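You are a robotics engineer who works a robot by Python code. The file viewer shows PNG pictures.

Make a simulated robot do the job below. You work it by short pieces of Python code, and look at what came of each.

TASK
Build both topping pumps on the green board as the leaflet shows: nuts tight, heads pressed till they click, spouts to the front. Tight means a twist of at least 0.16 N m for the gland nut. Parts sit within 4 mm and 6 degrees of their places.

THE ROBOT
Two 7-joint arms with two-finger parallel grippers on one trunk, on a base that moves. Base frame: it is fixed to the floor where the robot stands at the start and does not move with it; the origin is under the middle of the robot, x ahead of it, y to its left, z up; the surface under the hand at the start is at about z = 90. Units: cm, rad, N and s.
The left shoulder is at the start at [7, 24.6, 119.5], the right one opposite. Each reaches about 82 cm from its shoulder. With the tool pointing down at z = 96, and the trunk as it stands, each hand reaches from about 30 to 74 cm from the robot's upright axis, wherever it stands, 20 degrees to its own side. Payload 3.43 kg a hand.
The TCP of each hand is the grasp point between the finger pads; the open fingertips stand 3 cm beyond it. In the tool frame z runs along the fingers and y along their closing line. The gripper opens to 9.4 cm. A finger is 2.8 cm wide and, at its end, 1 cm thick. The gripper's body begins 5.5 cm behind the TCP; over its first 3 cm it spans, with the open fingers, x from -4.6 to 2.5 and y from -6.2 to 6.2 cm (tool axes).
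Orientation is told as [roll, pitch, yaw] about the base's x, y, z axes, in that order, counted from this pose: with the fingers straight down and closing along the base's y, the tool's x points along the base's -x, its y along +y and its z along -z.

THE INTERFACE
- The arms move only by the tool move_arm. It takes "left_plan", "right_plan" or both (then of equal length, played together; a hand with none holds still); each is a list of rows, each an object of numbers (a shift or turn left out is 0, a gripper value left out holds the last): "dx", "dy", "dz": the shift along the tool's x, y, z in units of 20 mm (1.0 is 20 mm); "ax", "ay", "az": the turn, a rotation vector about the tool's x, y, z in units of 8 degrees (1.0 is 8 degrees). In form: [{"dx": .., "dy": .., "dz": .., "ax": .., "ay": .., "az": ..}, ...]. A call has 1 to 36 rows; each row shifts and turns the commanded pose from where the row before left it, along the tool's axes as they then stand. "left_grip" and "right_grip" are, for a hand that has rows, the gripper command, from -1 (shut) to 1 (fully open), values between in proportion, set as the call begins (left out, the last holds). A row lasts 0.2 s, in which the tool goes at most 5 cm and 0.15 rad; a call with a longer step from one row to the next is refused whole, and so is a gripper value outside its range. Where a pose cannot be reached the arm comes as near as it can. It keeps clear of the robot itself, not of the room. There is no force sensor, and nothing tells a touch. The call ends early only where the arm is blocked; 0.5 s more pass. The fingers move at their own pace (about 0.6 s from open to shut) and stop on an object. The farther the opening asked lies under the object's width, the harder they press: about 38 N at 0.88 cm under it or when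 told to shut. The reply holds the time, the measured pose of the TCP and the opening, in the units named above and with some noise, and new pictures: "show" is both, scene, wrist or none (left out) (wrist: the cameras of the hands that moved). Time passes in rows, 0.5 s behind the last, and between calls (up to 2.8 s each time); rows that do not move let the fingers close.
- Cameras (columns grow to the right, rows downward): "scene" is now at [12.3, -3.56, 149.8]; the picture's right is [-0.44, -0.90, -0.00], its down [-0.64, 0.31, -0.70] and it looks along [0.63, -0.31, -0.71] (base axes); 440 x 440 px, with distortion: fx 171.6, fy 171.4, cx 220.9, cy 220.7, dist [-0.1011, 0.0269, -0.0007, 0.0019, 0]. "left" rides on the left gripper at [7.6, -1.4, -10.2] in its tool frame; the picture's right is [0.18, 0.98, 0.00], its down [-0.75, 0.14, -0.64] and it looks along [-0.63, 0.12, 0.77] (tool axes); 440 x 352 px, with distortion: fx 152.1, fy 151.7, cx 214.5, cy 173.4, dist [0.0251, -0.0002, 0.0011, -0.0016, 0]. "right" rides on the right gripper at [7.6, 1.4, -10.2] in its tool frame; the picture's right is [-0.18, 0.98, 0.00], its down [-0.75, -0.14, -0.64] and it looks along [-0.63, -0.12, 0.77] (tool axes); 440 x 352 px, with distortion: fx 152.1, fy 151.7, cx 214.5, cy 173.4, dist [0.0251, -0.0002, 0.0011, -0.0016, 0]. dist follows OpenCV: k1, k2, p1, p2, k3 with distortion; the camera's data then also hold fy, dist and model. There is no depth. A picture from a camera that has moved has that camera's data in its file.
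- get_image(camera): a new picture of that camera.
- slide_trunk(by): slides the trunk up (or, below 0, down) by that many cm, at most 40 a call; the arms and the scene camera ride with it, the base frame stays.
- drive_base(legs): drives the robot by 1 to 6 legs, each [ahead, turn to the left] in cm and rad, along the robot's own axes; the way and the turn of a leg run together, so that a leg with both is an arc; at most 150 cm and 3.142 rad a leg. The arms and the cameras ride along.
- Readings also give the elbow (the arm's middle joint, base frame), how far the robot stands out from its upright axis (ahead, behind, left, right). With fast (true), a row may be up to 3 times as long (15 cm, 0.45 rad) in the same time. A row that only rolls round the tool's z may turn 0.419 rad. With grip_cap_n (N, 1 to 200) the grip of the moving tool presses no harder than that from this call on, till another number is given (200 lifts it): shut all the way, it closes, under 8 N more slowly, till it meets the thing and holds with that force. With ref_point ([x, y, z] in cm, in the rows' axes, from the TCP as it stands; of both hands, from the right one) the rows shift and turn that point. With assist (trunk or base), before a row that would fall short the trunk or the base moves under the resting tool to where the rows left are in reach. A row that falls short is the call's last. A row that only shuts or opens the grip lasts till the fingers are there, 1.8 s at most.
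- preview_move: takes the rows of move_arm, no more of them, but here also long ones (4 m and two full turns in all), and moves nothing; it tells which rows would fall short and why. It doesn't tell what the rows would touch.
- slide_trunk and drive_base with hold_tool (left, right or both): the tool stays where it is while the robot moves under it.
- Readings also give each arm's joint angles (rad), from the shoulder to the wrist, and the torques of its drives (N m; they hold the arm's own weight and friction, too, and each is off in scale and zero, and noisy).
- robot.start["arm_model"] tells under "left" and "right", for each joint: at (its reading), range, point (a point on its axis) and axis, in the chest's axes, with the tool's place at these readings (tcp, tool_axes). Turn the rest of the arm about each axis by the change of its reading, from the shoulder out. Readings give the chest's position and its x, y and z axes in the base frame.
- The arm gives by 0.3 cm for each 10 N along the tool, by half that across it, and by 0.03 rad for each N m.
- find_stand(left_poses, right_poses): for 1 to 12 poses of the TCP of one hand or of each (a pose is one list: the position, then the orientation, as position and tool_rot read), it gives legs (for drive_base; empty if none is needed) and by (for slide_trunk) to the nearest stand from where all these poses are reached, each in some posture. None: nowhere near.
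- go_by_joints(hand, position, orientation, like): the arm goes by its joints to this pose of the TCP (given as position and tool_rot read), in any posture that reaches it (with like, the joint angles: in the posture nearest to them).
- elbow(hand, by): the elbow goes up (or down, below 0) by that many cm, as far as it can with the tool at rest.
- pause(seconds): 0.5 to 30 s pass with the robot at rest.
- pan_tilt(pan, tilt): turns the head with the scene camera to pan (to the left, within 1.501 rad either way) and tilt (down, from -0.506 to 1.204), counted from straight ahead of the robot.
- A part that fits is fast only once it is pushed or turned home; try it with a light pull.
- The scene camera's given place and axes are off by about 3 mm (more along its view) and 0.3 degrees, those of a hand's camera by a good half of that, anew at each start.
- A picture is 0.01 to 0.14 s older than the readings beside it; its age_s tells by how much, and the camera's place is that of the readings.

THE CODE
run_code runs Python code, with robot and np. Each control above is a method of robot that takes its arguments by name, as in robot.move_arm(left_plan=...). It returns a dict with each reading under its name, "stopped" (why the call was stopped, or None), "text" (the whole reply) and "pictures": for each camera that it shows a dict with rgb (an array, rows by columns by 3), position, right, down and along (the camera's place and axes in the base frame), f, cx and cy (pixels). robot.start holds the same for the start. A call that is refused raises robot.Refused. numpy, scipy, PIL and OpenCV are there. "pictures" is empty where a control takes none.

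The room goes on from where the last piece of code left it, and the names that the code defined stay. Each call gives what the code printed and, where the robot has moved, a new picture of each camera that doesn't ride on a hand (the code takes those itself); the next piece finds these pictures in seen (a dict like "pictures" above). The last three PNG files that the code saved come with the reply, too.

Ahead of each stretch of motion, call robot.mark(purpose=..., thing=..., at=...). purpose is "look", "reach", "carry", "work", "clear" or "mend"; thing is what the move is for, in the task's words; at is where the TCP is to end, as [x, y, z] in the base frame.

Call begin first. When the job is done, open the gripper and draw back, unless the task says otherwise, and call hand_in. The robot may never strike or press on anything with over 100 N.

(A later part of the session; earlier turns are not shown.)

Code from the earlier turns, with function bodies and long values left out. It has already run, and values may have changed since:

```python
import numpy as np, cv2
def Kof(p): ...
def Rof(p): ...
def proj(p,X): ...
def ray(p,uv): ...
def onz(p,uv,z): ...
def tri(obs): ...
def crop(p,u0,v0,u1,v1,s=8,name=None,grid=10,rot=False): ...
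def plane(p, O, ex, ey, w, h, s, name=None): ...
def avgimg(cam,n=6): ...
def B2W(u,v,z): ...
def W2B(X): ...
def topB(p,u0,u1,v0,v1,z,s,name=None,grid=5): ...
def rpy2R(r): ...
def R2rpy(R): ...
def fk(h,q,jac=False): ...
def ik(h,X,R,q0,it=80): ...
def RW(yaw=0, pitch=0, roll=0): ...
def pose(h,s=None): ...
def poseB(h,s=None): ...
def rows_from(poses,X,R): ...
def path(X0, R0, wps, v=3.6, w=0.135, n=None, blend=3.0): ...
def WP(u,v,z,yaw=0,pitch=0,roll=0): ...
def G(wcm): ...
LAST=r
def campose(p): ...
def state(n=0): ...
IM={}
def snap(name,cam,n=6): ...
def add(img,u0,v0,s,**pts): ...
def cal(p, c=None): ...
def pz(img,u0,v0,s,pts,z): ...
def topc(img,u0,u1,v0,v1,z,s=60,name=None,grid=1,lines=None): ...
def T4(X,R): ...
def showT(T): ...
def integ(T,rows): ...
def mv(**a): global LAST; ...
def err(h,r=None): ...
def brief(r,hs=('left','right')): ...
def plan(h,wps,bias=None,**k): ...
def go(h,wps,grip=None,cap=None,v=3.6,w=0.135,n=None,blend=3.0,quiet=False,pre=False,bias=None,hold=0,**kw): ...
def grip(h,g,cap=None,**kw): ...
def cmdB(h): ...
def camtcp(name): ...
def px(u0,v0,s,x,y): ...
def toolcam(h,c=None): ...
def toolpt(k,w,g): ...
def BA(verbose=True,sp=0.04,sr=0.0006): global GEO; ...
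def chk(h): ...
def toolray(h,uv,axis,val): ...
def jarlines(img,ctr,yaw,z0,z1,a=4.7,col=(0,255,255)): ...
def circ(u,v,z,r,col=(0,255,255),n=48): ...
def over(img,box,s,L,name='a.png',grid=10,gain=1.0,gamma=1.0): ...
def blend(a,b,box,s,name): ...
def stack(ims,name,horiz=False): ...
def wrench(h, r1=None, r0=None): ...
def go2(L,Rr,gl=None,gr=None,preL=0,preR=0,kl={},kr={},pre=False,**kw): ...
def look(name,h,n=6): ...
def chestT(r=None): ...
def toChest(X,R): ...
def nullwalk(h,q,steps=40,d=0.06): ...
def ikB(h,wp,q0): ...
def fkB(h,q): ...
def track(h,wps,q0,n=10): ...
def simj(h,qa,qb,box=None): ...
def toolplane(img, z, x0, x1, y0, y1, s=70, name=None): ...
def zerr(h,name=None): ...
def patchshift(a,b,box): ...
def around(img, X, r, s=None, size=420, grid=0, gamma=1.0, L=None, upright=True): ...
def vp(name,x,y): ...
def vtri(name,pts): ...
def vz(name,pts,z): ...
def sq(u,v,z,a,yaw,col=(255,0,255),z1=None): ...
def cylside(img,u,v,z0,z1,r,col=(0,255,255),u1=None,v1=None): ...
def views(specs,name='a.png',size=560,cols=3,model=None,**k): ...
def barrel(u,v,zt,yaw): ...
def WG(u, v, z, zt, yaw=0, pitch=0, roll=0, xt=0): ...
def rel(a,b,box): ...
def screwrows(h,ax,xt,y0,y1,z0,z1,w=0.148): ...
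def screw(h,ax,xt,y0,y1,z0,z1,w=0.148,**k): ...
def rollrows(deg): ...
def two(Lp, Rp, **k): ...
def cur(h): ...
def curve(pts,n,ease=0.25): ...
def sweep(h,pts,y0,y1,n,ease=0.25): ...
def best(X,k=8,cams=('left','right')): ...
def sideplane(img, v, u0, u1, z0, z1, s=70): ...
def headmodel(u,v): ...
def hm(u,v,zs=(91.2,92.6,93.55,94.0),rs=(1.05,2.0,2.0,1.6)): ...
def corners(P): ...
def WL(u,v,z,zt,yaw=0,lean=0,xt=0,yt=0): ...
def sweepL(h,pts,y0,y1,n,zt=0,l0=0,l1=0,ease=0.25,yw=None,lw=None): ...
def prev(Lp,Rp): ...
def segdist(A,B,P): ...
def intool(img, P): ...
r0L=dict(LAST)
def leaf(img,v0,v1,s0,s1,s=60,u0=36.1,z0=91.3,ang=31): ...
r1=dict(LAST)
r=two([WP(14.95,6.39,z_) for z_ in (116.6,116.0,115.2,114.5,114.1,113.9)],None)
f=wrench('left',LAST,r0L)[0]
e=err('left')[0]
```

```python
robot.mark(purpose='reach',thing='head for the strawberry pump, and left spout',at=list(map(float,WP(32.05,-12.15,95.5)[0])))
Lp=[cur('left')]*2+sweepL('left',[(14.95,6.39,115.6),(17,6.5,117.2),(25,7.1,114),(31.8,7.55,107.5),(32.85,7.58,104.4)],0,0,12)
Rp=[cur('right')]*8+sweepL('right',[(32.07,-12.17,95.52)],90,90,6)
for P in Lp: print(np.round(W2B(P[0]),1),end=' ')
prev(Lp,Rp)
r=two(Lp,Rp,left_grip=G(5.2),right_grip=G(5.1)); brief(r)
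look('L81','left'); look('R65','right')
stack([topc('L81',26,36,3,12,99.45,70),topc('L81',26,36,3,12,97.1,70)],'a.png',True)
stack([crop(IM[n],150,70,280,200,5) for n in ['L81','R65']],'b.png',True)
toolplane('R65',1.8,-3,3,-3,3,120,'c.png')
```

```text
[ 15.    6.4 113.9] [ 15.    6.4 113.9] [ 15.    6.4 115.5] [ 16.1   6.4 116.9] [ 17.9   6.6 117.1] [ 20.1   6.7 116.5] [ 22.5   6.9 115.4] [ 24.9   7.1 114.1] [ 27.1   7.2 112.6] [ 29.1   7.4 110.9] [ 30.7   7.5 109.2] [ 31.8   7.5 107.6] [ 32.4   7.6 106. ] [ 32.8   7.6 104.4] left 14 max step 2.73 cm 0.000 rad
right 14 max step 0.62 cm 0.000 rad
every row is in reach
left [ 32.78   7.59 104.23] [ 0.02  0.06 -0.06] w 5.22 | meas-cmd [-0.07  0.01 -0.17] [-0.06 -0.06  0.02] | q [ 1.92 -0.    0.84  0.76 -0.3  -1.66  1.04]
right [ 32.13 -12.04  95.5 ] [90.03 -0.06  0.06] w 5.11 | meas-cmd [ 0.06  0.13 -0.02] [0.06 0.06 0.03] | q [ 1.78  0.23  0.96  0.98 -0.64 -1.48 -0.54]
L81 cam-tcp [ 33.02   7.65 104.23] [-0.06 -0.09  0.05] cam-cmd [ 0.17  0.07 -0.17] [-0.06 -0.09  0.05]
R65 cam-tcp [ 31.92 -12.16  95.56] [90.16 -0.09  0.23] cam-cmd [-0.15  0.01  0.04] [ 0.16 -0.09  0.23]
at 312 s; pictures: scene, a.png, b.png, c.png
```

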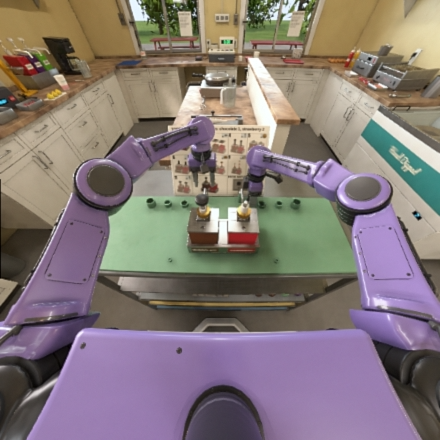

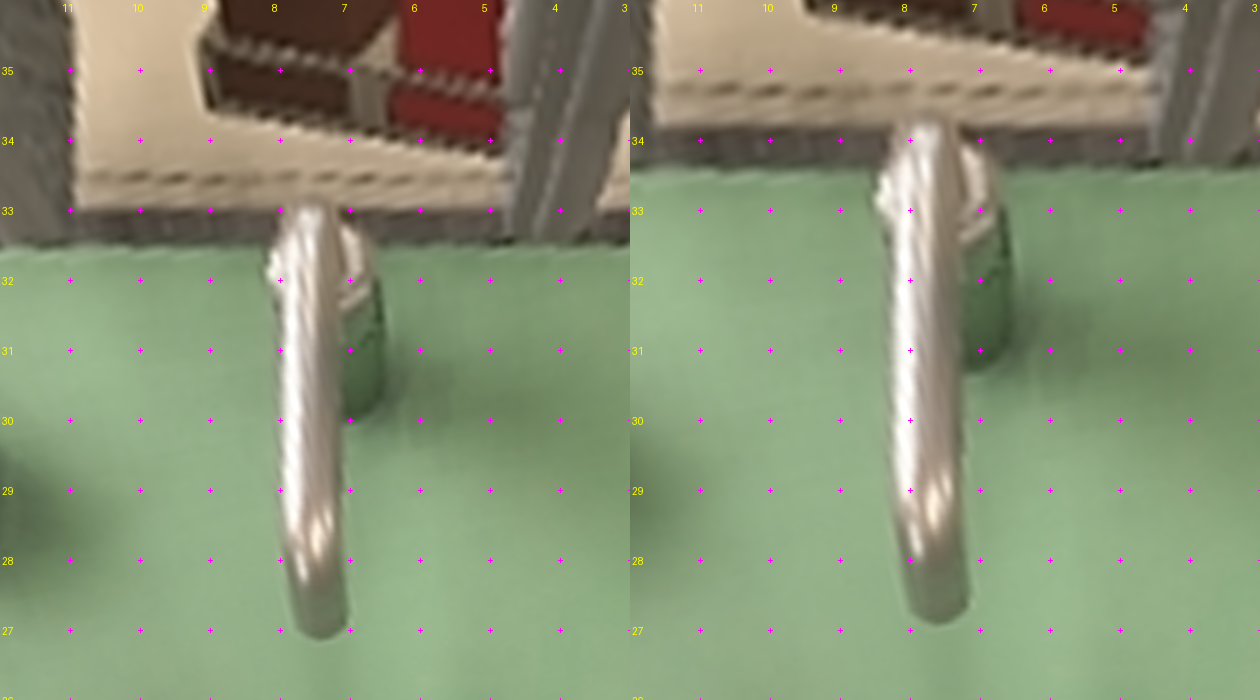

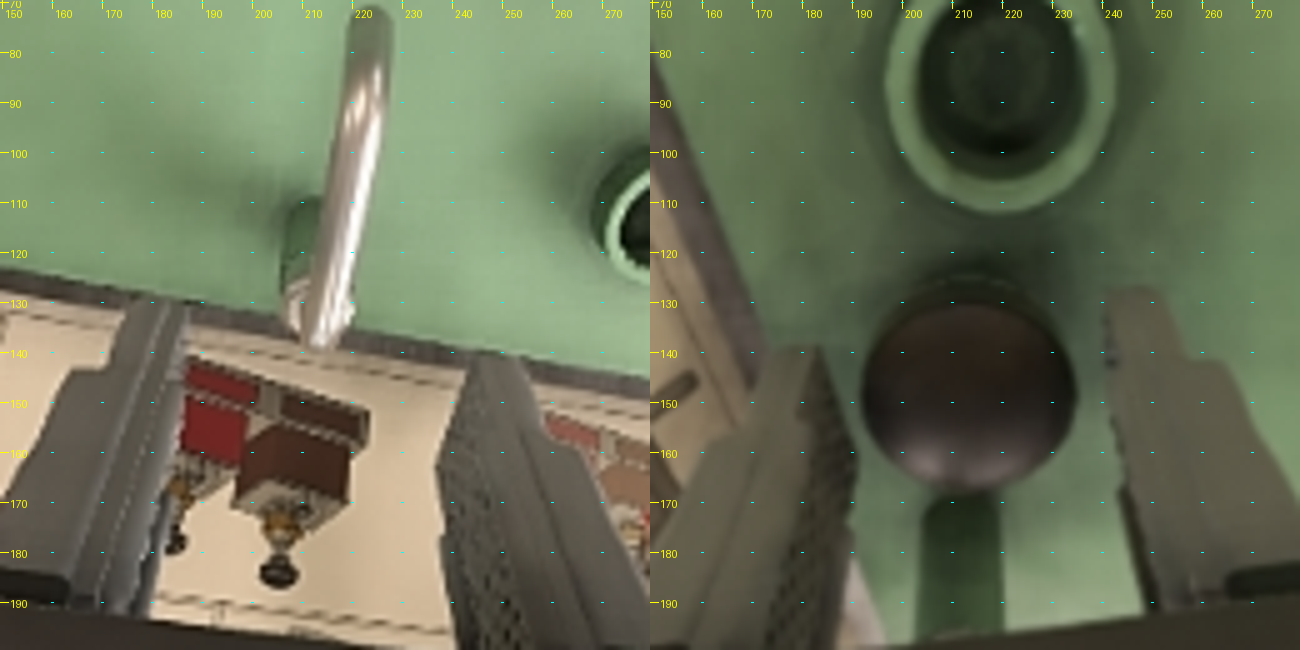

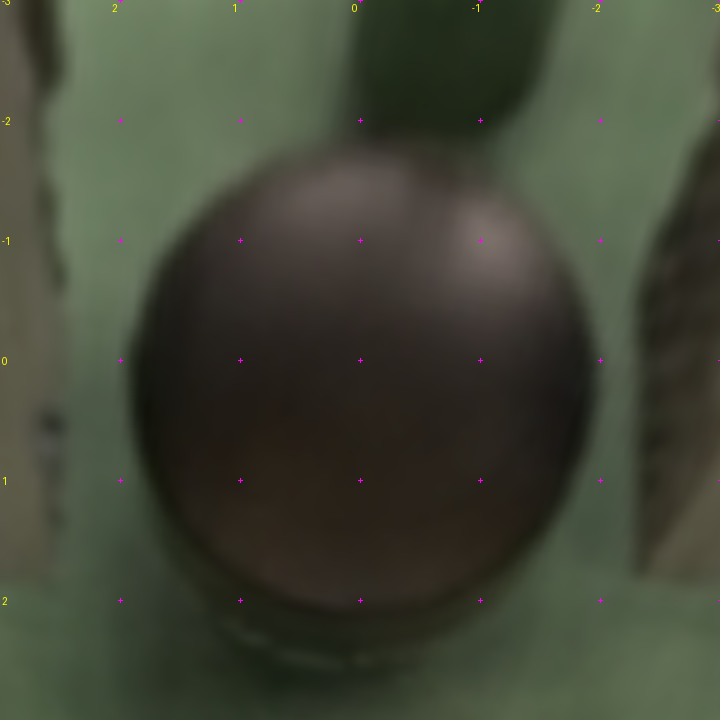

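```python
r=mv(right_plan=[{},{},{},{},{}],right_grip=-1,grip_cap_n=36); brief(r,('right',))
look('R66','right')
if 3.6<r['right_gripper_width']<4.05:
    robot.mark(purpose='carry',thing='head for the strawberry pump',at=list(map(float,WP(14.9,-6.42,114.3)[0])))
    Rp=sweepL('right',[(32.0,-12.2,101),(28.5,-11.3,111),(20,-8.3,118.5),(14.88,-6.42,119.5)],90,90,13)
    r=two(None,Rp); brief(r,('right',))
    look('R67','right')
    stack([topc('R67',12,18,-9.5,-3.5,111.0,100),topc('R67',12,18,-9.5,-3.5,109.4,100)],'a.png',True)
    stack([toolplane(n,1.93,-3,3,-3,3,100) for n in ['R66','R67']],'b.png',True)
```

```text
right [ 32.18 -12.05  95.47] [90.03 -0.06  0.06] w 3.82 | meas-cmd [ 0.11  0.12 -0.05] [0.06 0.06 0.03] | q [ 1.78  0.23  0.96  0.98 -0.64 -1.48 -0.54]
R66 cam-tcp [ 31.97 -12.17  95.53] [90.16 -0.09  0.23] cam-cmd [-0.1   0.    0.01] [ 0.16 -0.09  0.23]
right [ 15.05  -6.24 119.54] [90.09  0.17  0.11] w 3.82 | meas-cmd [0.17 0.18 0.04] [ 0.11 -0.17  0.09] | q [ 2.42  0.42  1.09  1.64 -0.26 -1.8  -0.01]
R67 cam-tcp [ 14.82  -6.32 119.67] [90.08  0.12  0.13] cam-cmd [-0.06  0.1   0.17] [0.08 0.12 0.13]
at 316 s; pictures: scene, a.png, b.png
```

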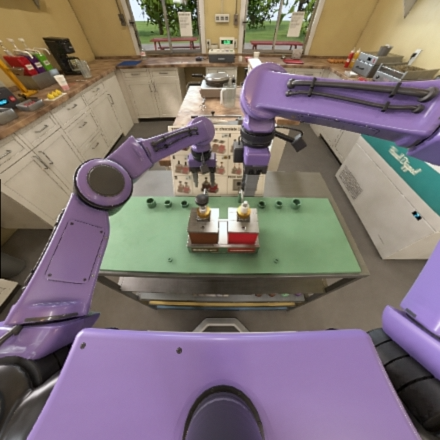

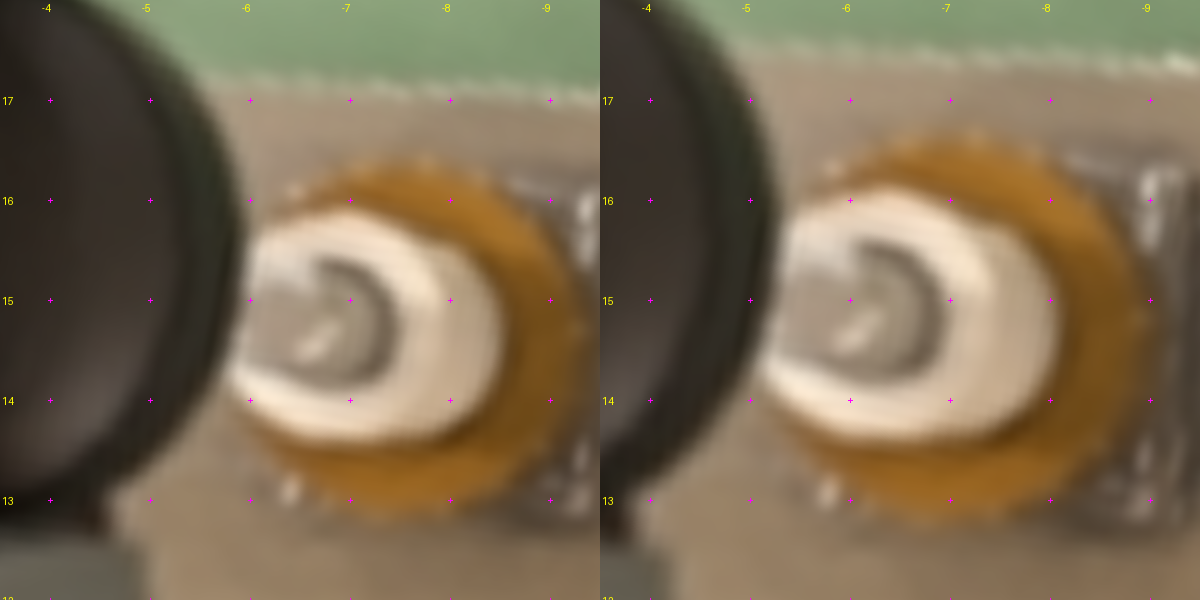

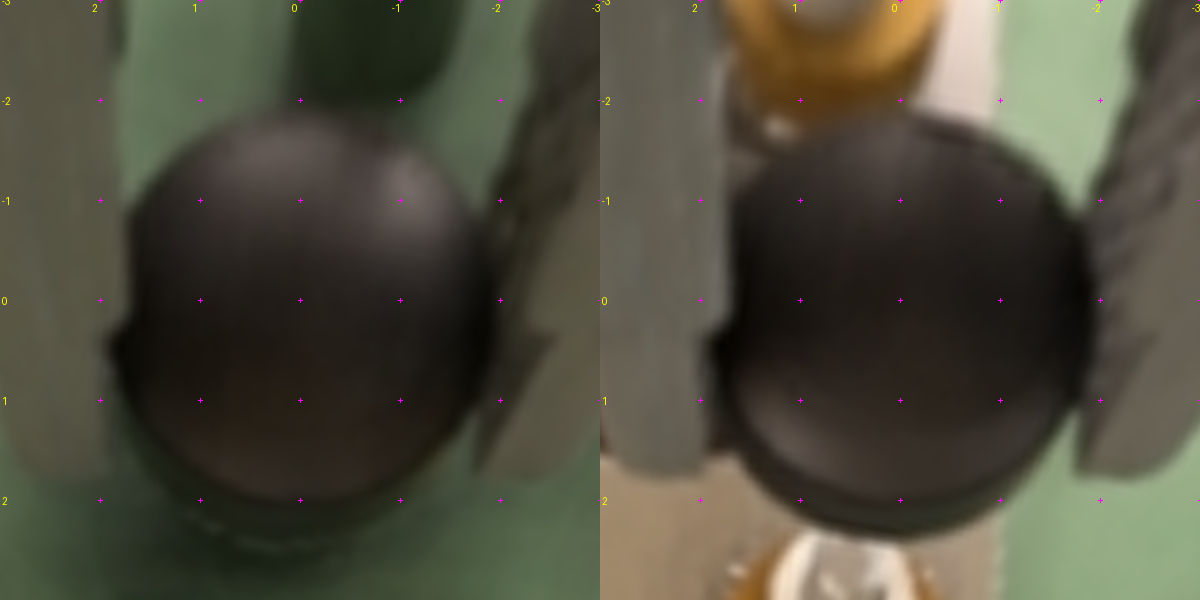

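```python
Rp=sweepL('right',[(14.9,-6.38,115.6)],90,90,4,ease=0)
r=two(None,Rp); brief(r,('right',)); r0R=dict(LAST)
robot.mark(purpose='work',thing='head for the strawberry pump',at=list(map(float,WP(14.9,-6.38,114.3)[0])))
Rp=sweepL('right',[(14.9,-6.38,114.45)],90,90,4,ease=0)
r=two(None,Rp); brief(r,('right',)); f=wrench('right',LAST,r0R)[0]; print(f)
look('R68','right')
if f[2]<6 and err('right')[0][2]<0.4:
    r=two(None,[WP(14.9,-6.38,z_,90) for z_ in (114.2,113.95,113.7,113.45,113.2)]); brief(r,('right',)); print(wrench('right',LAST,r0R))
look('R69','right')
print(patchshift('R68','R69',(196,98,234,122)),patchshift('R68','R69',(198,130,230,170)))
stack([crop(IM[n],170,80,260,180,6) for n in ['R68','R69']],'b.png',True)
```

```text
right [ 15.05  -6.3  115.58] [90.2  -0.06  0.23] w 3.82 | meas-cmd [ 0.15  0.08 -0.02] [0.23 0.06 0.2 ] | q [ 2.37  0.43  1.06  1.7  -0.35 -1.69 -0.03]
right [ 15.07  -6.21 114.37] [90.2  -0.06  0.23] w 3.82 | meas-cmd [ 0.17  0.17 -0.08] [0.23 0.06 0.2 ] | q [ 2.36  0.43  1.05  1.72 -0.38 -1.65 -0.04]
[2.5 3.  0.1]
R68 cam-tcp [ 14.97  -6.17 114.43] [90.19  0.04  0.09] cam-cmd [ 0.07  0.21 -0.02] [0.19 0.04 0.09]
right [ 14.83  -6.27 114.35] [90.08  0.63  0.29] w 3.82 | meas-cmd [-0.07  0.11  1.15] [ 0.29 -0.63  0.09] | q [ 2.34  0.44  1.07  1.73 -0.41 -1.65 -0.02]
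(array([ 7. ,  1.3, 21.9]), array([-0.32,  0.76,  0.1 ]))
R69 cam-tcp [ 14.86  -6.27 114.44] [90.13  0.69  0.25] cam-cmd [-0.04  0.11  1.24] [0.13 0.69 0.25]
(array([-0.14, -0.22], dtype=float32), 0.961) (array([-0.02,  0.02], dtype=float32), 1.0)
at 320 s; pictures: scene, b.png
```

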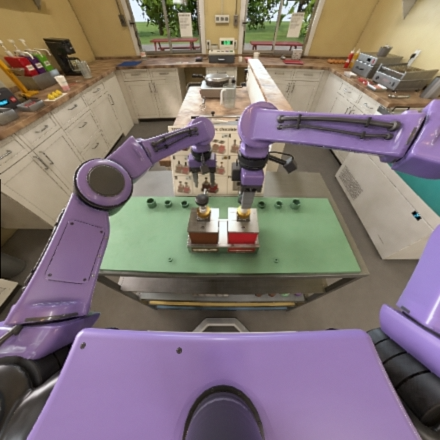

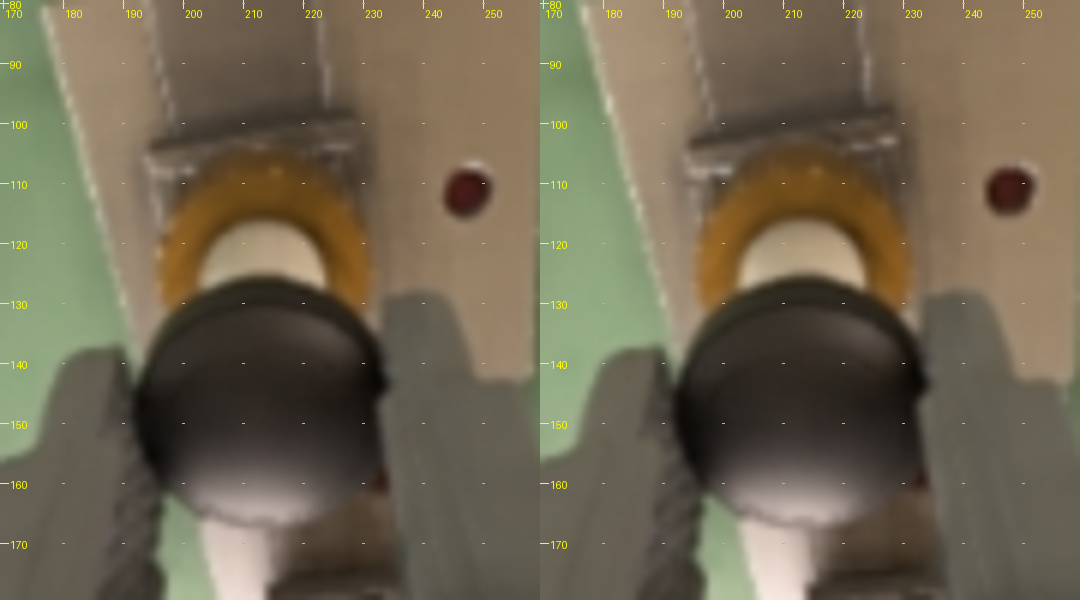

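```python
snap('S22','scene',16)
r=two(None,[WP(14.9,-6.38,z_,90) for z_ in (113.8,114.4,115.1,115.8,116.4,116.9,117.2)]); brief(r,('right',)); print(wrench('right',LAST,r0R))
look('R70','right'); snap('S23','scene',16)
stack([crop(IM[n],170,80,260,180,6) for n in ['R69','R70']],'b.png',True)
views([(n,(15,-6.4,109),7) for n in ['S22','S23']],'c.png',size=600,cols=2)
print(patchshift('S22','S23',(236,212,252,220)))
```

```text
right [ 15.02  -6.27 117.05] [90.26  0.06  0.06] w 3.82 | meas-cmd [ 0.12  0.11 -0.15] [ 0.06 -0.06  0.26] | q [ 2.4   0.43  1.07  1.68 -0.32 -1.72 -0.02]
(array([-2.2, -1.9, -6.5]), array([ 0.61, -1.05,  0.08]))
R70 cam-tcp [ 14.76  -6.35 117.19] [90.16  0.16  0.06] cam-cmd [-0.14  0.03 -0.01] [0.16 0.16 0.06]
(array([ 0.1 , -0.06], dtype=float32), 0.974)
at 322 s; pictures: scene, b.png, c.png
```

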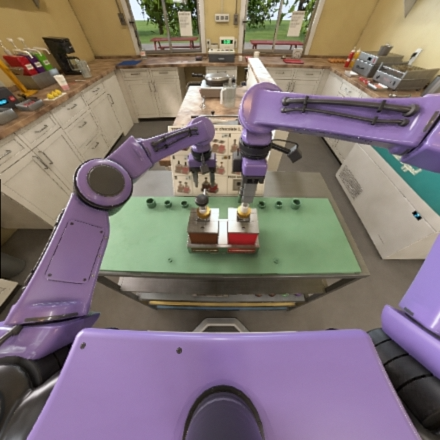

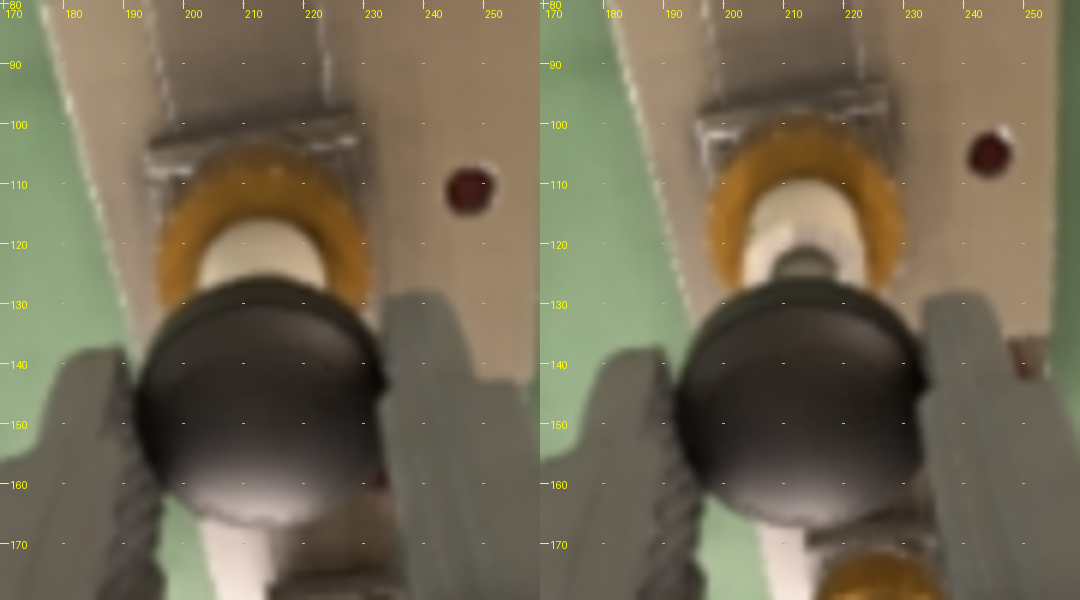

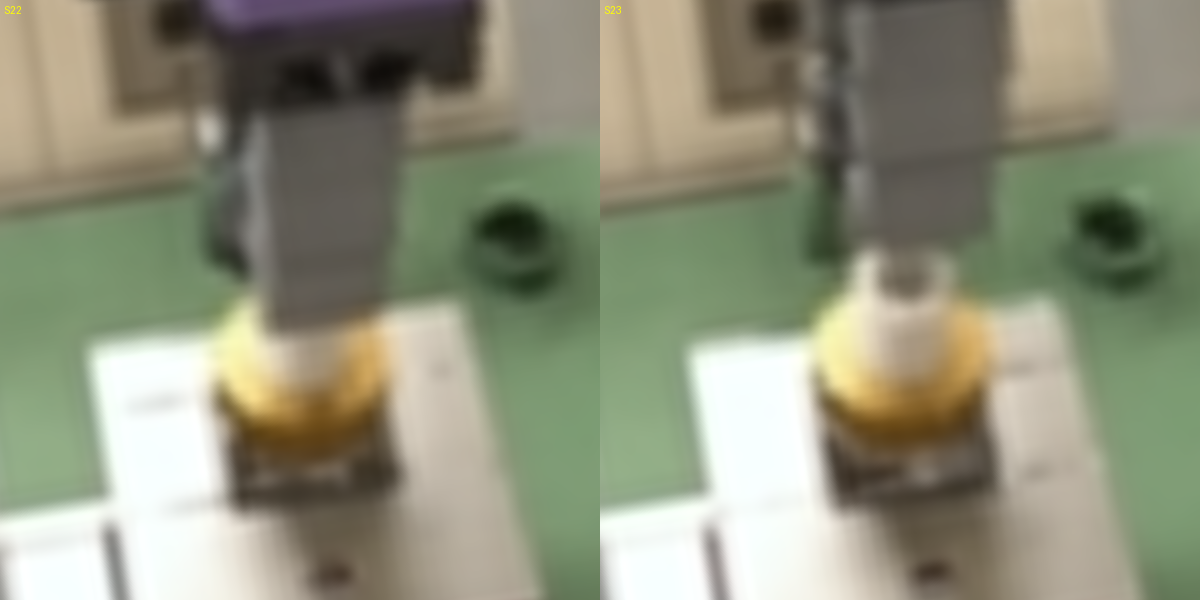

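```python
r=two(None,[WP(14.9,-6.38,z_,90) for z_ in (116.8,116.1,115.3,114.7,114.3,114.1)]); brief(r,('right',)); print(wrench('right',LAST,r0R))
look('R71','right'); snap('S24','scene',16)
print(patchshift('R68','R71',(196,98,234,122)),patchshift('R68','R71',(236,102,256,122)),patchshift('R68','R71',(198,130,230,170)))
views([(n,(15,-6.4,109),7) for n in ['S22','S24']],'c.png',size=600,cols=2)
topc('R71',8,13,-9,-4,103.83,120,'a.png')
Rp=[cur('right')]*2+sweepL('right',[(14.9,-6.38,116),(17,-6.6,117.5),(25,-7.3,114.5),(31.6,-7.45,108),(32.65,-7.47,104.3)],90,0,14,yw=(0.15,0.95))
Lp=[cur('left')]*9+sweepL('left',[(32.72,7.55,100.45)],0,0,7)
for P,Q in zip(Rp,Lp): c=corners(P); print(np.round(W2B(P[0]),1),c['b1'],c['b3'],c['cam'],np.round(W2B(Q[0]),1))
prev(Lp,Rp)
```

```text
right [ 15.    -6.17 114.34] [90.14  0.34  0.12] w 3.82 | meas-cmd [0.1  0.21 0.24] [ 0.12 -0.34  0.14] | q [ 2.35  0.44  1.07  1.73 -0.4  -1.66 -0.02]
(array([-0.9, -2. ,  2.1]), array([ 0.54, -0.7 , -0.03]))
R71 cam-tcp [ 14.78  -6.27 114.39] [90.08  0.36  0.2 ] cam-cmd [-0.12  0.11  0.29] [0.08 0.36 0.2 ]
(array([-0.09, -0.08], dtype=float32), 0.982) (array([ 0.1 , -0.17], dtype=float32), 0.974) (array([-0.09, -0.03], dtype=float32), 0.999)
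[ 14.9  -6.4 114.1] [8.7, -1.8, 119.6] [8.7, -8.9, 119.6] [13.5, -14.0, 124.3] [ 32.8   7.6 104.4]
[ 14.9  -6.4 114.1] [8.7, -1.8, 119.6] [8.7, -8.9, 119.6] [13.5, -14.0, 124.3] [ 32.8   7.6 104.4]
[ 14.9  -6.4 115.6] [8.7, -1.8, 121.1] [8.7, -8.9, 121.1] [13.5, -14.0, 125.8] [ 32.8   7.6 104.4]
[ 15.4  -6.4 116.8] [9.2, -1.8, 122.3] [9.2, -8.9, 122.3] [14.0, -14.0, 127.0] [ 32.8   7.6 104.4]
[ 17.1  -6.6 117.5] [11.5, -1.3, 123.0] [10.6, -8.3, 123.0] [14.7, -14.0, 127.7] [ 32.8   7.6 104.4]
[ 18.8  -6.8 117.3] [14.0, -0.7, 122.8] [12.2, -7.6, 122.8] [15.4, -13.7, 127.5] [ 32.8   7.6 104.4]
[ 20.8  -7.  116.6] [16.9, -0.3, 122.1] [14.1, -6.8, 122.1] [16.5, -13.4, 126.8] [ 32.8   7.6 104.4]
[ 23.   -7.2 115.6] [20.1, -0.0, 121.1] [16.4, -6.1, 121.1] [17.8, -12.9, 125.8] [ 32.8   7.6 104.4]
[ 25.   -7.3 114.5] [23.1, 0.2, 120.0] [18.6, -5.3, 120.0] [19.1, -12.3, 124.7] [ 32.8   7.6 104.4]
[ 26.9  -7.4 113.2] [26.1, 0.3, 118.7] [20.9, -4.5, 118.7] [20.4, -11.5, 123.4] [ 32.8   7.6 104. ]
[ 28.8  -7.4 111.7] [29.0, 0.3, 117.2] [23.2, -3.7, 117.2] [21.7, -10.6, 121.9] [ 32.8   7.6 103.4]
[ 30.2  -7.4 110.1] [31.6, 0.2, 115.6] [25.2, -3.0, 115.6] [22.8, -9.6, 120.3] [ 32.8   7.6 102.8]
[ 31.3  -7.4 108.6] [33.7, -0.1, 114.1] [27.0, -2.4, 114.1] [23.6, -8.5, 118.8] [ 32.8   7.6 102.1]
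[ 31.9  -7.5 107.2] [35.3, -0.5, 112.7] [28.3, -1.8, 112.7] [24.2, -7.5, 117.4] [ 32.8   7.6 101.4]
[ 32.4  -7.5 105.8] [36.7, -1.1, 111.3] [29.6, -1.4, 111.3] [24.7, -6.4, 116.0] [ 32.7   7.6 100.9]
[ 32.6  -7.5 104.3] [37.2, -1.3, 109.8] [30.1, -1.3, 109.8] [25.0, -6.1, 114.5] [ 32.7   7.6 100.4]
left 16 max step 0.70 cm 0.000 rad
right 16 max step 2.39 cm 0.140 rad
every row is in reach
at 324 s; pictures: scene, c.png, a.png
```

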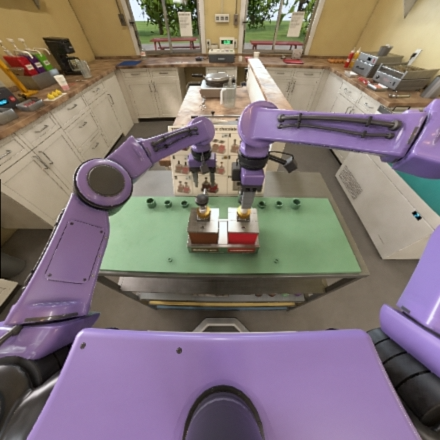

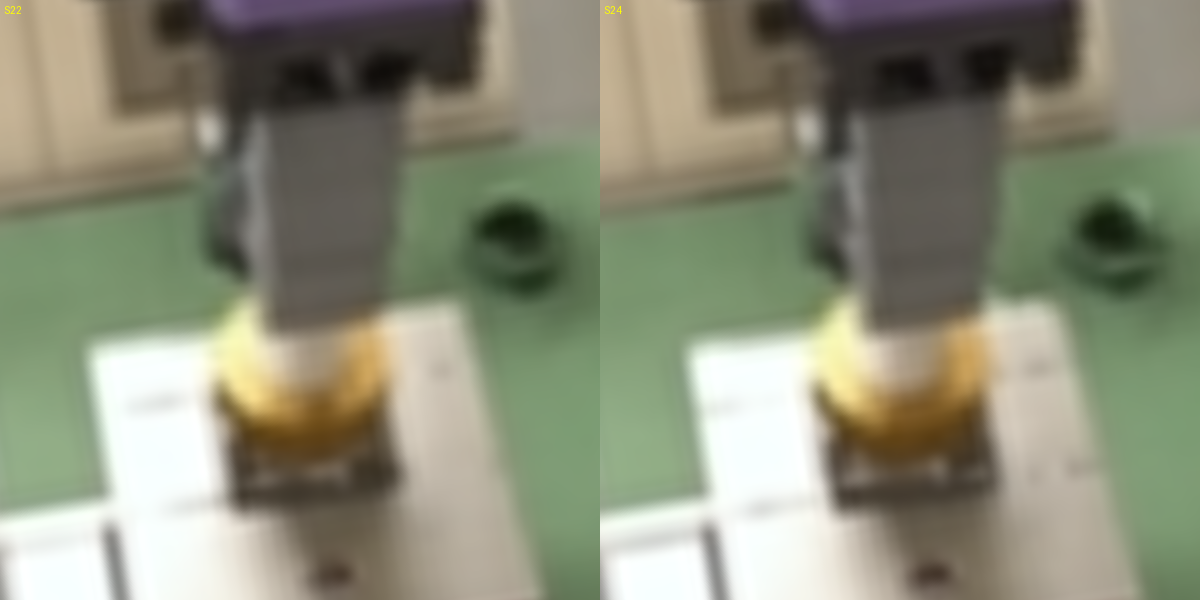

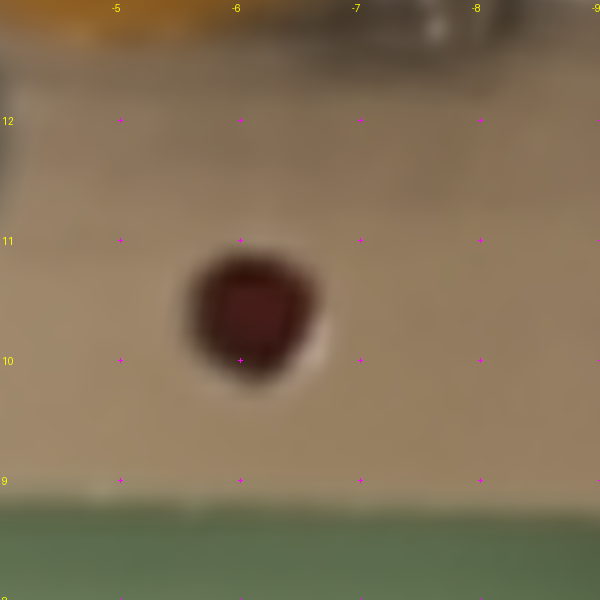

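```python
robot.mark(purpose='reach',thing='spout for the chocolate pump',at=list(map(float,WP(32.72,7.55,100.45)[0])))
Lp=sweepL('left',[(32.72,7.55,100.5)],0,0,6)
r=two(Lp,None,left_grip=G(2.6)); brief(r,('left',))
look('L82','left'); look('R72','right')
stack([topc('L82',26,36,3,12,99.45,70),topc('L82',26,36,3,12,97.1,70)],'a.png',True)
stack([crop(IM[n],150,60,280,200,6) for n in ['L82']],'b.png',True)
views([('R72',(31,7.6,98),8)],'c.png',size=700,cols=1)
```

```text
left [ 32.74   7.63 100.32] [-0.04  0.11  0.11] w 2.64 | meas-cmd [ 0.02  0.08 -0.18] [ 0.11 -0.11 -0.04] | q [ 1.87 -0.    0.81  0.78 -0.34 -1.56  1.01]
L82 cam-tcp [ 32.75   7.65 100.33] [-0.01  0.11  0.11] cam-cmd [ 0.03  0.1  -0.17] [-0.01  0.11  0.11]
R72 cam-tcp [ 14.89  -6.18 114.33] [90.05  0.26  0.26] cam-cmd [-0.01  0.2   0.23] [0.05 0.26 0.26]
at 325 s; pictures: scene, a.png, b.png, c.png
```

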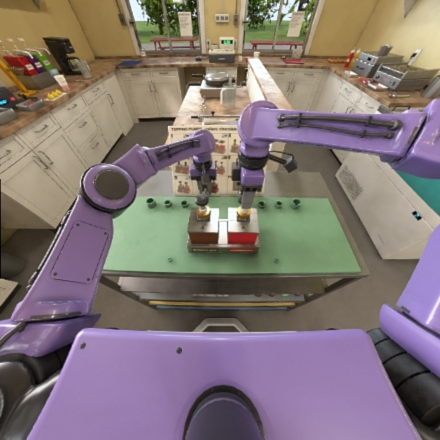

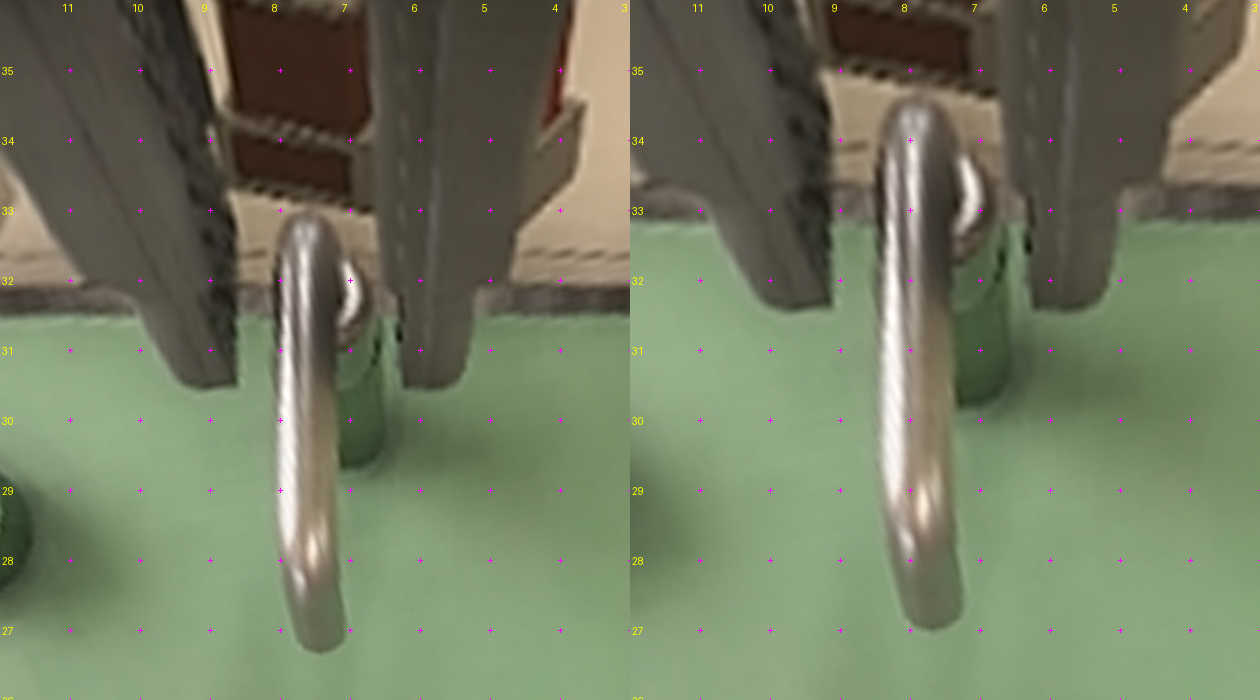

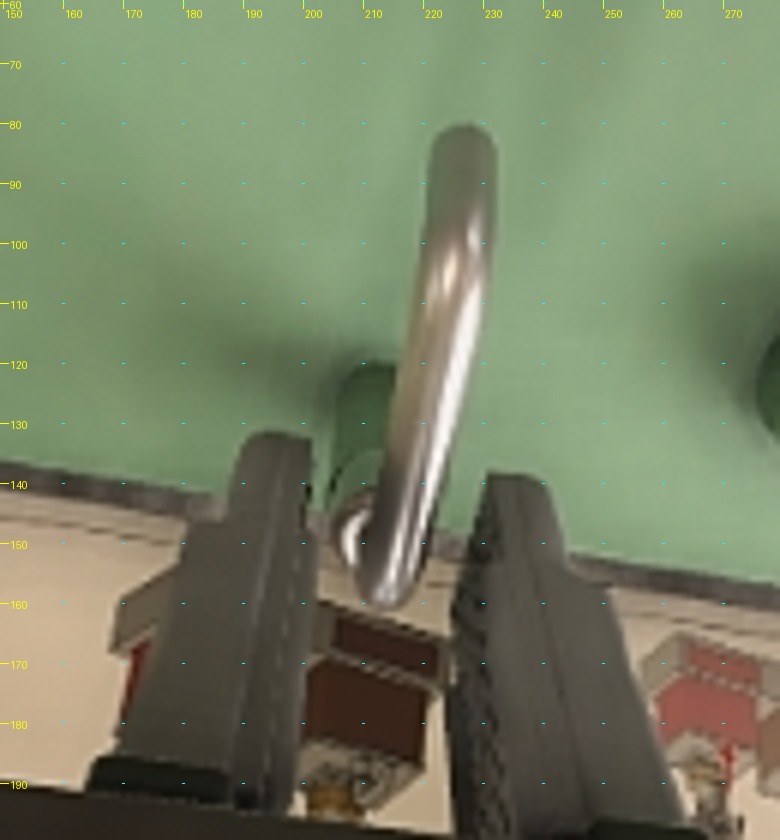

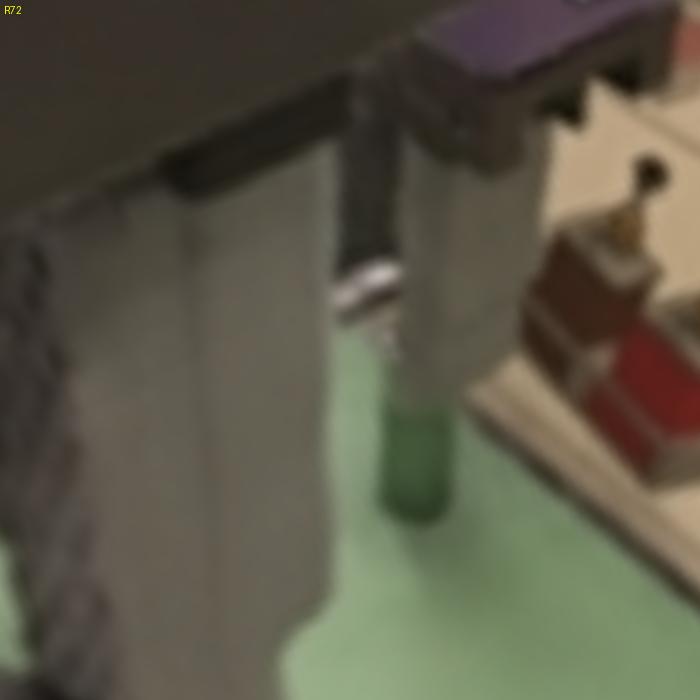

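```python
r=mv(left_plan=[{},{},{},{},{}],left_grip=-1,grip_cap_n=25); brief(r,('left',))
look('L83','left'); r0L=dict(LAST)
if 0.5<r['left_gripper_width']<1.1:
    robot.mark(purpose='carry',thing='spout for the chocolate pump',at=list(map(float,WP(10.1,6.53,108.9)[0])))
    r=two(sweepL('left',[(32.72,7.55,106.0)],0,0,6),None); brief(r,('left',)); print(wrench('left',LAST,r0L))
look('L84','left'); look('R73','right'); snap('S25','scene',16)
stack([crop(IM[n],170,60,260,200,6) for n in ['L82','L83','L84']],'b.png',True)
views([('R73',(32,7.6,100),7),('S25',(32,7.6,100),7)],'c.png',size=700,cols=2)
sideplane('R73',7.62,29,37,90,106,50).save('a.png')
```

```text
left [ 32.75   7.65 100.28] [-0.04  0.11  0.11] w 0.82 | meas-cmd [ 0.03  0.1  -0.22] [ 0.11 -0.11 -0.04] | q [ 1.87 -0.    0.81  0.79 -0.34 -1.56  1.01]
L83 cam-tcp [ 32.76   7.68 100.29] [0.02 0.17 0.08] cam-cmd [ 0.04  0.13 -0.21] [0.02 0.17 0.08]
left [ 32.64   7.61 105.87] [0.07 0.17 0.17] w 0.82 | meas-cmd [-0.08  0.06 -0.13] [ 0.17 -0.17  0.08] | q [ 1.95 -0.01  0.82  0.76 -0.25 -1.68  1.04]
(array([ 2.8, -1.8, -0.6]), array([ 0.38,  0.41, -0.03]))
L84 cam-tcp [ 32.8    7.66 106.03] [-0.05  0.12  0.14] cam-cmd [0.08 0.11 0.03] [-0.05  0.12  0.14]
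R73 cam-tcp [ 14.89  -6.18 114.33] [90.05  0.24  0.25] cam-cmd [-0.01  0.2   0.23] [0.05 0.24 0.25]
at 329 s; pictures: scene, b.png, c.png, a.png
```

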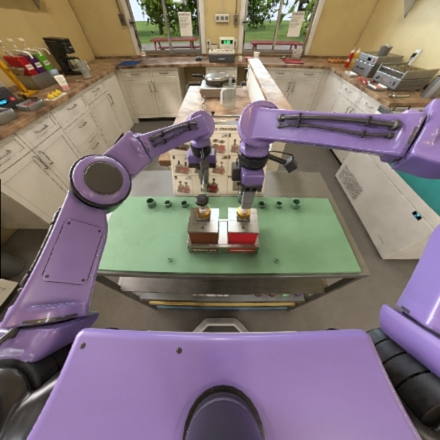

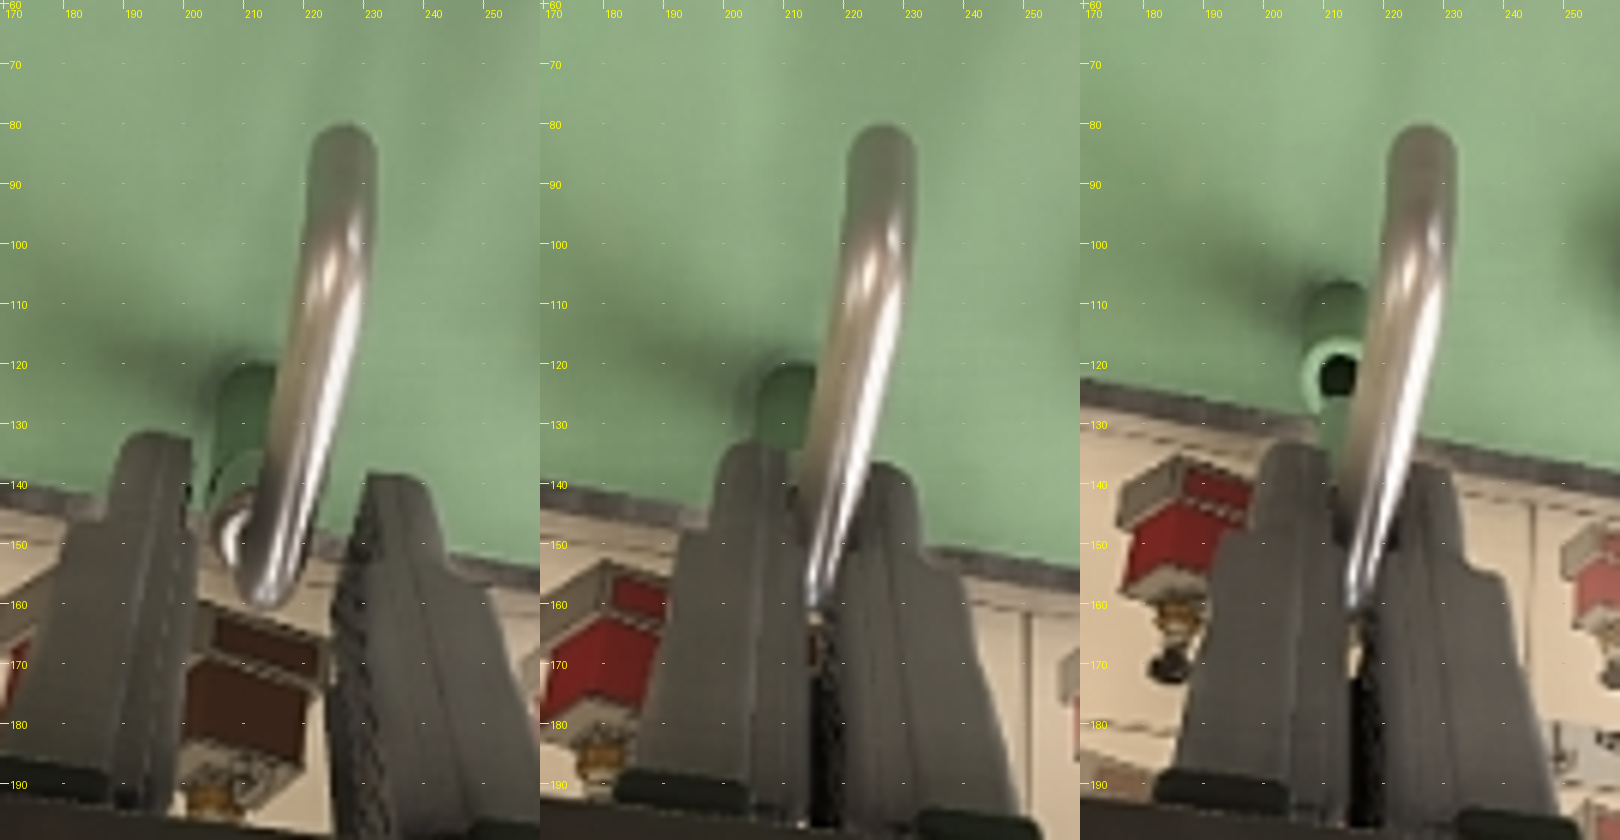

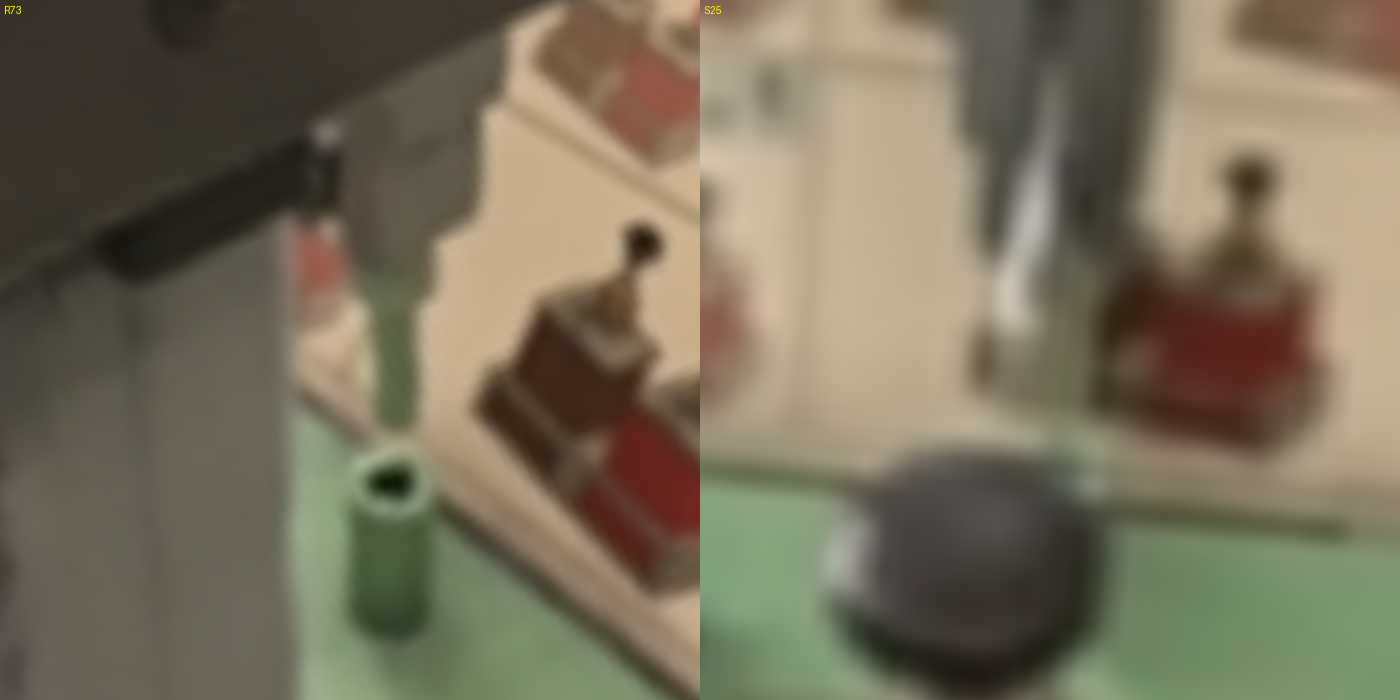

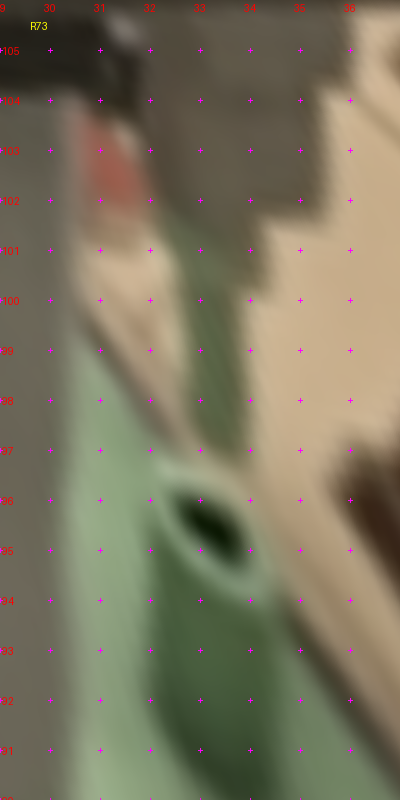

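```python
look('L84','left',16); look('R73','right',16)
def sm(u,v,zt,r=0.5):
    return lambda i:circ(u,v,zt,r)+cylside(i,u,v,zt,zt+3.8,r)+circ(33.25,7.64,95.4,0.6,(255,0,0))+circ(33.25,7.64,95.4,0.95,(255,255,0))
views([('L84',(33.25,7.64,96.8),2.2),('R73',(33.25,7.64,97.5),3.5)],'a.png',size=700,cols=2,model=sm(33.25,7.64,97.2))
views([('L84',(33.25,7.64,96.8),2.2),('R73',(33.25,7.64,97.5),3.5)],'b.png',size=700,cols=2)
```

```text
L84 cam-tcp [ 32.8    7.66 106.03] [-0.05  0.12  0.14] cam-cmd [0.08 0.11 0.03] [-0.05  0.12  0.14]
R73 cam-tcp [ 14.89  -6.18 114.33] [90.05  0.24  0.25] cam-cmd [-0.01  0.2   0.23] [0.05 0.24 0.25]
at 329 s; pictures: a.png, b.png
```

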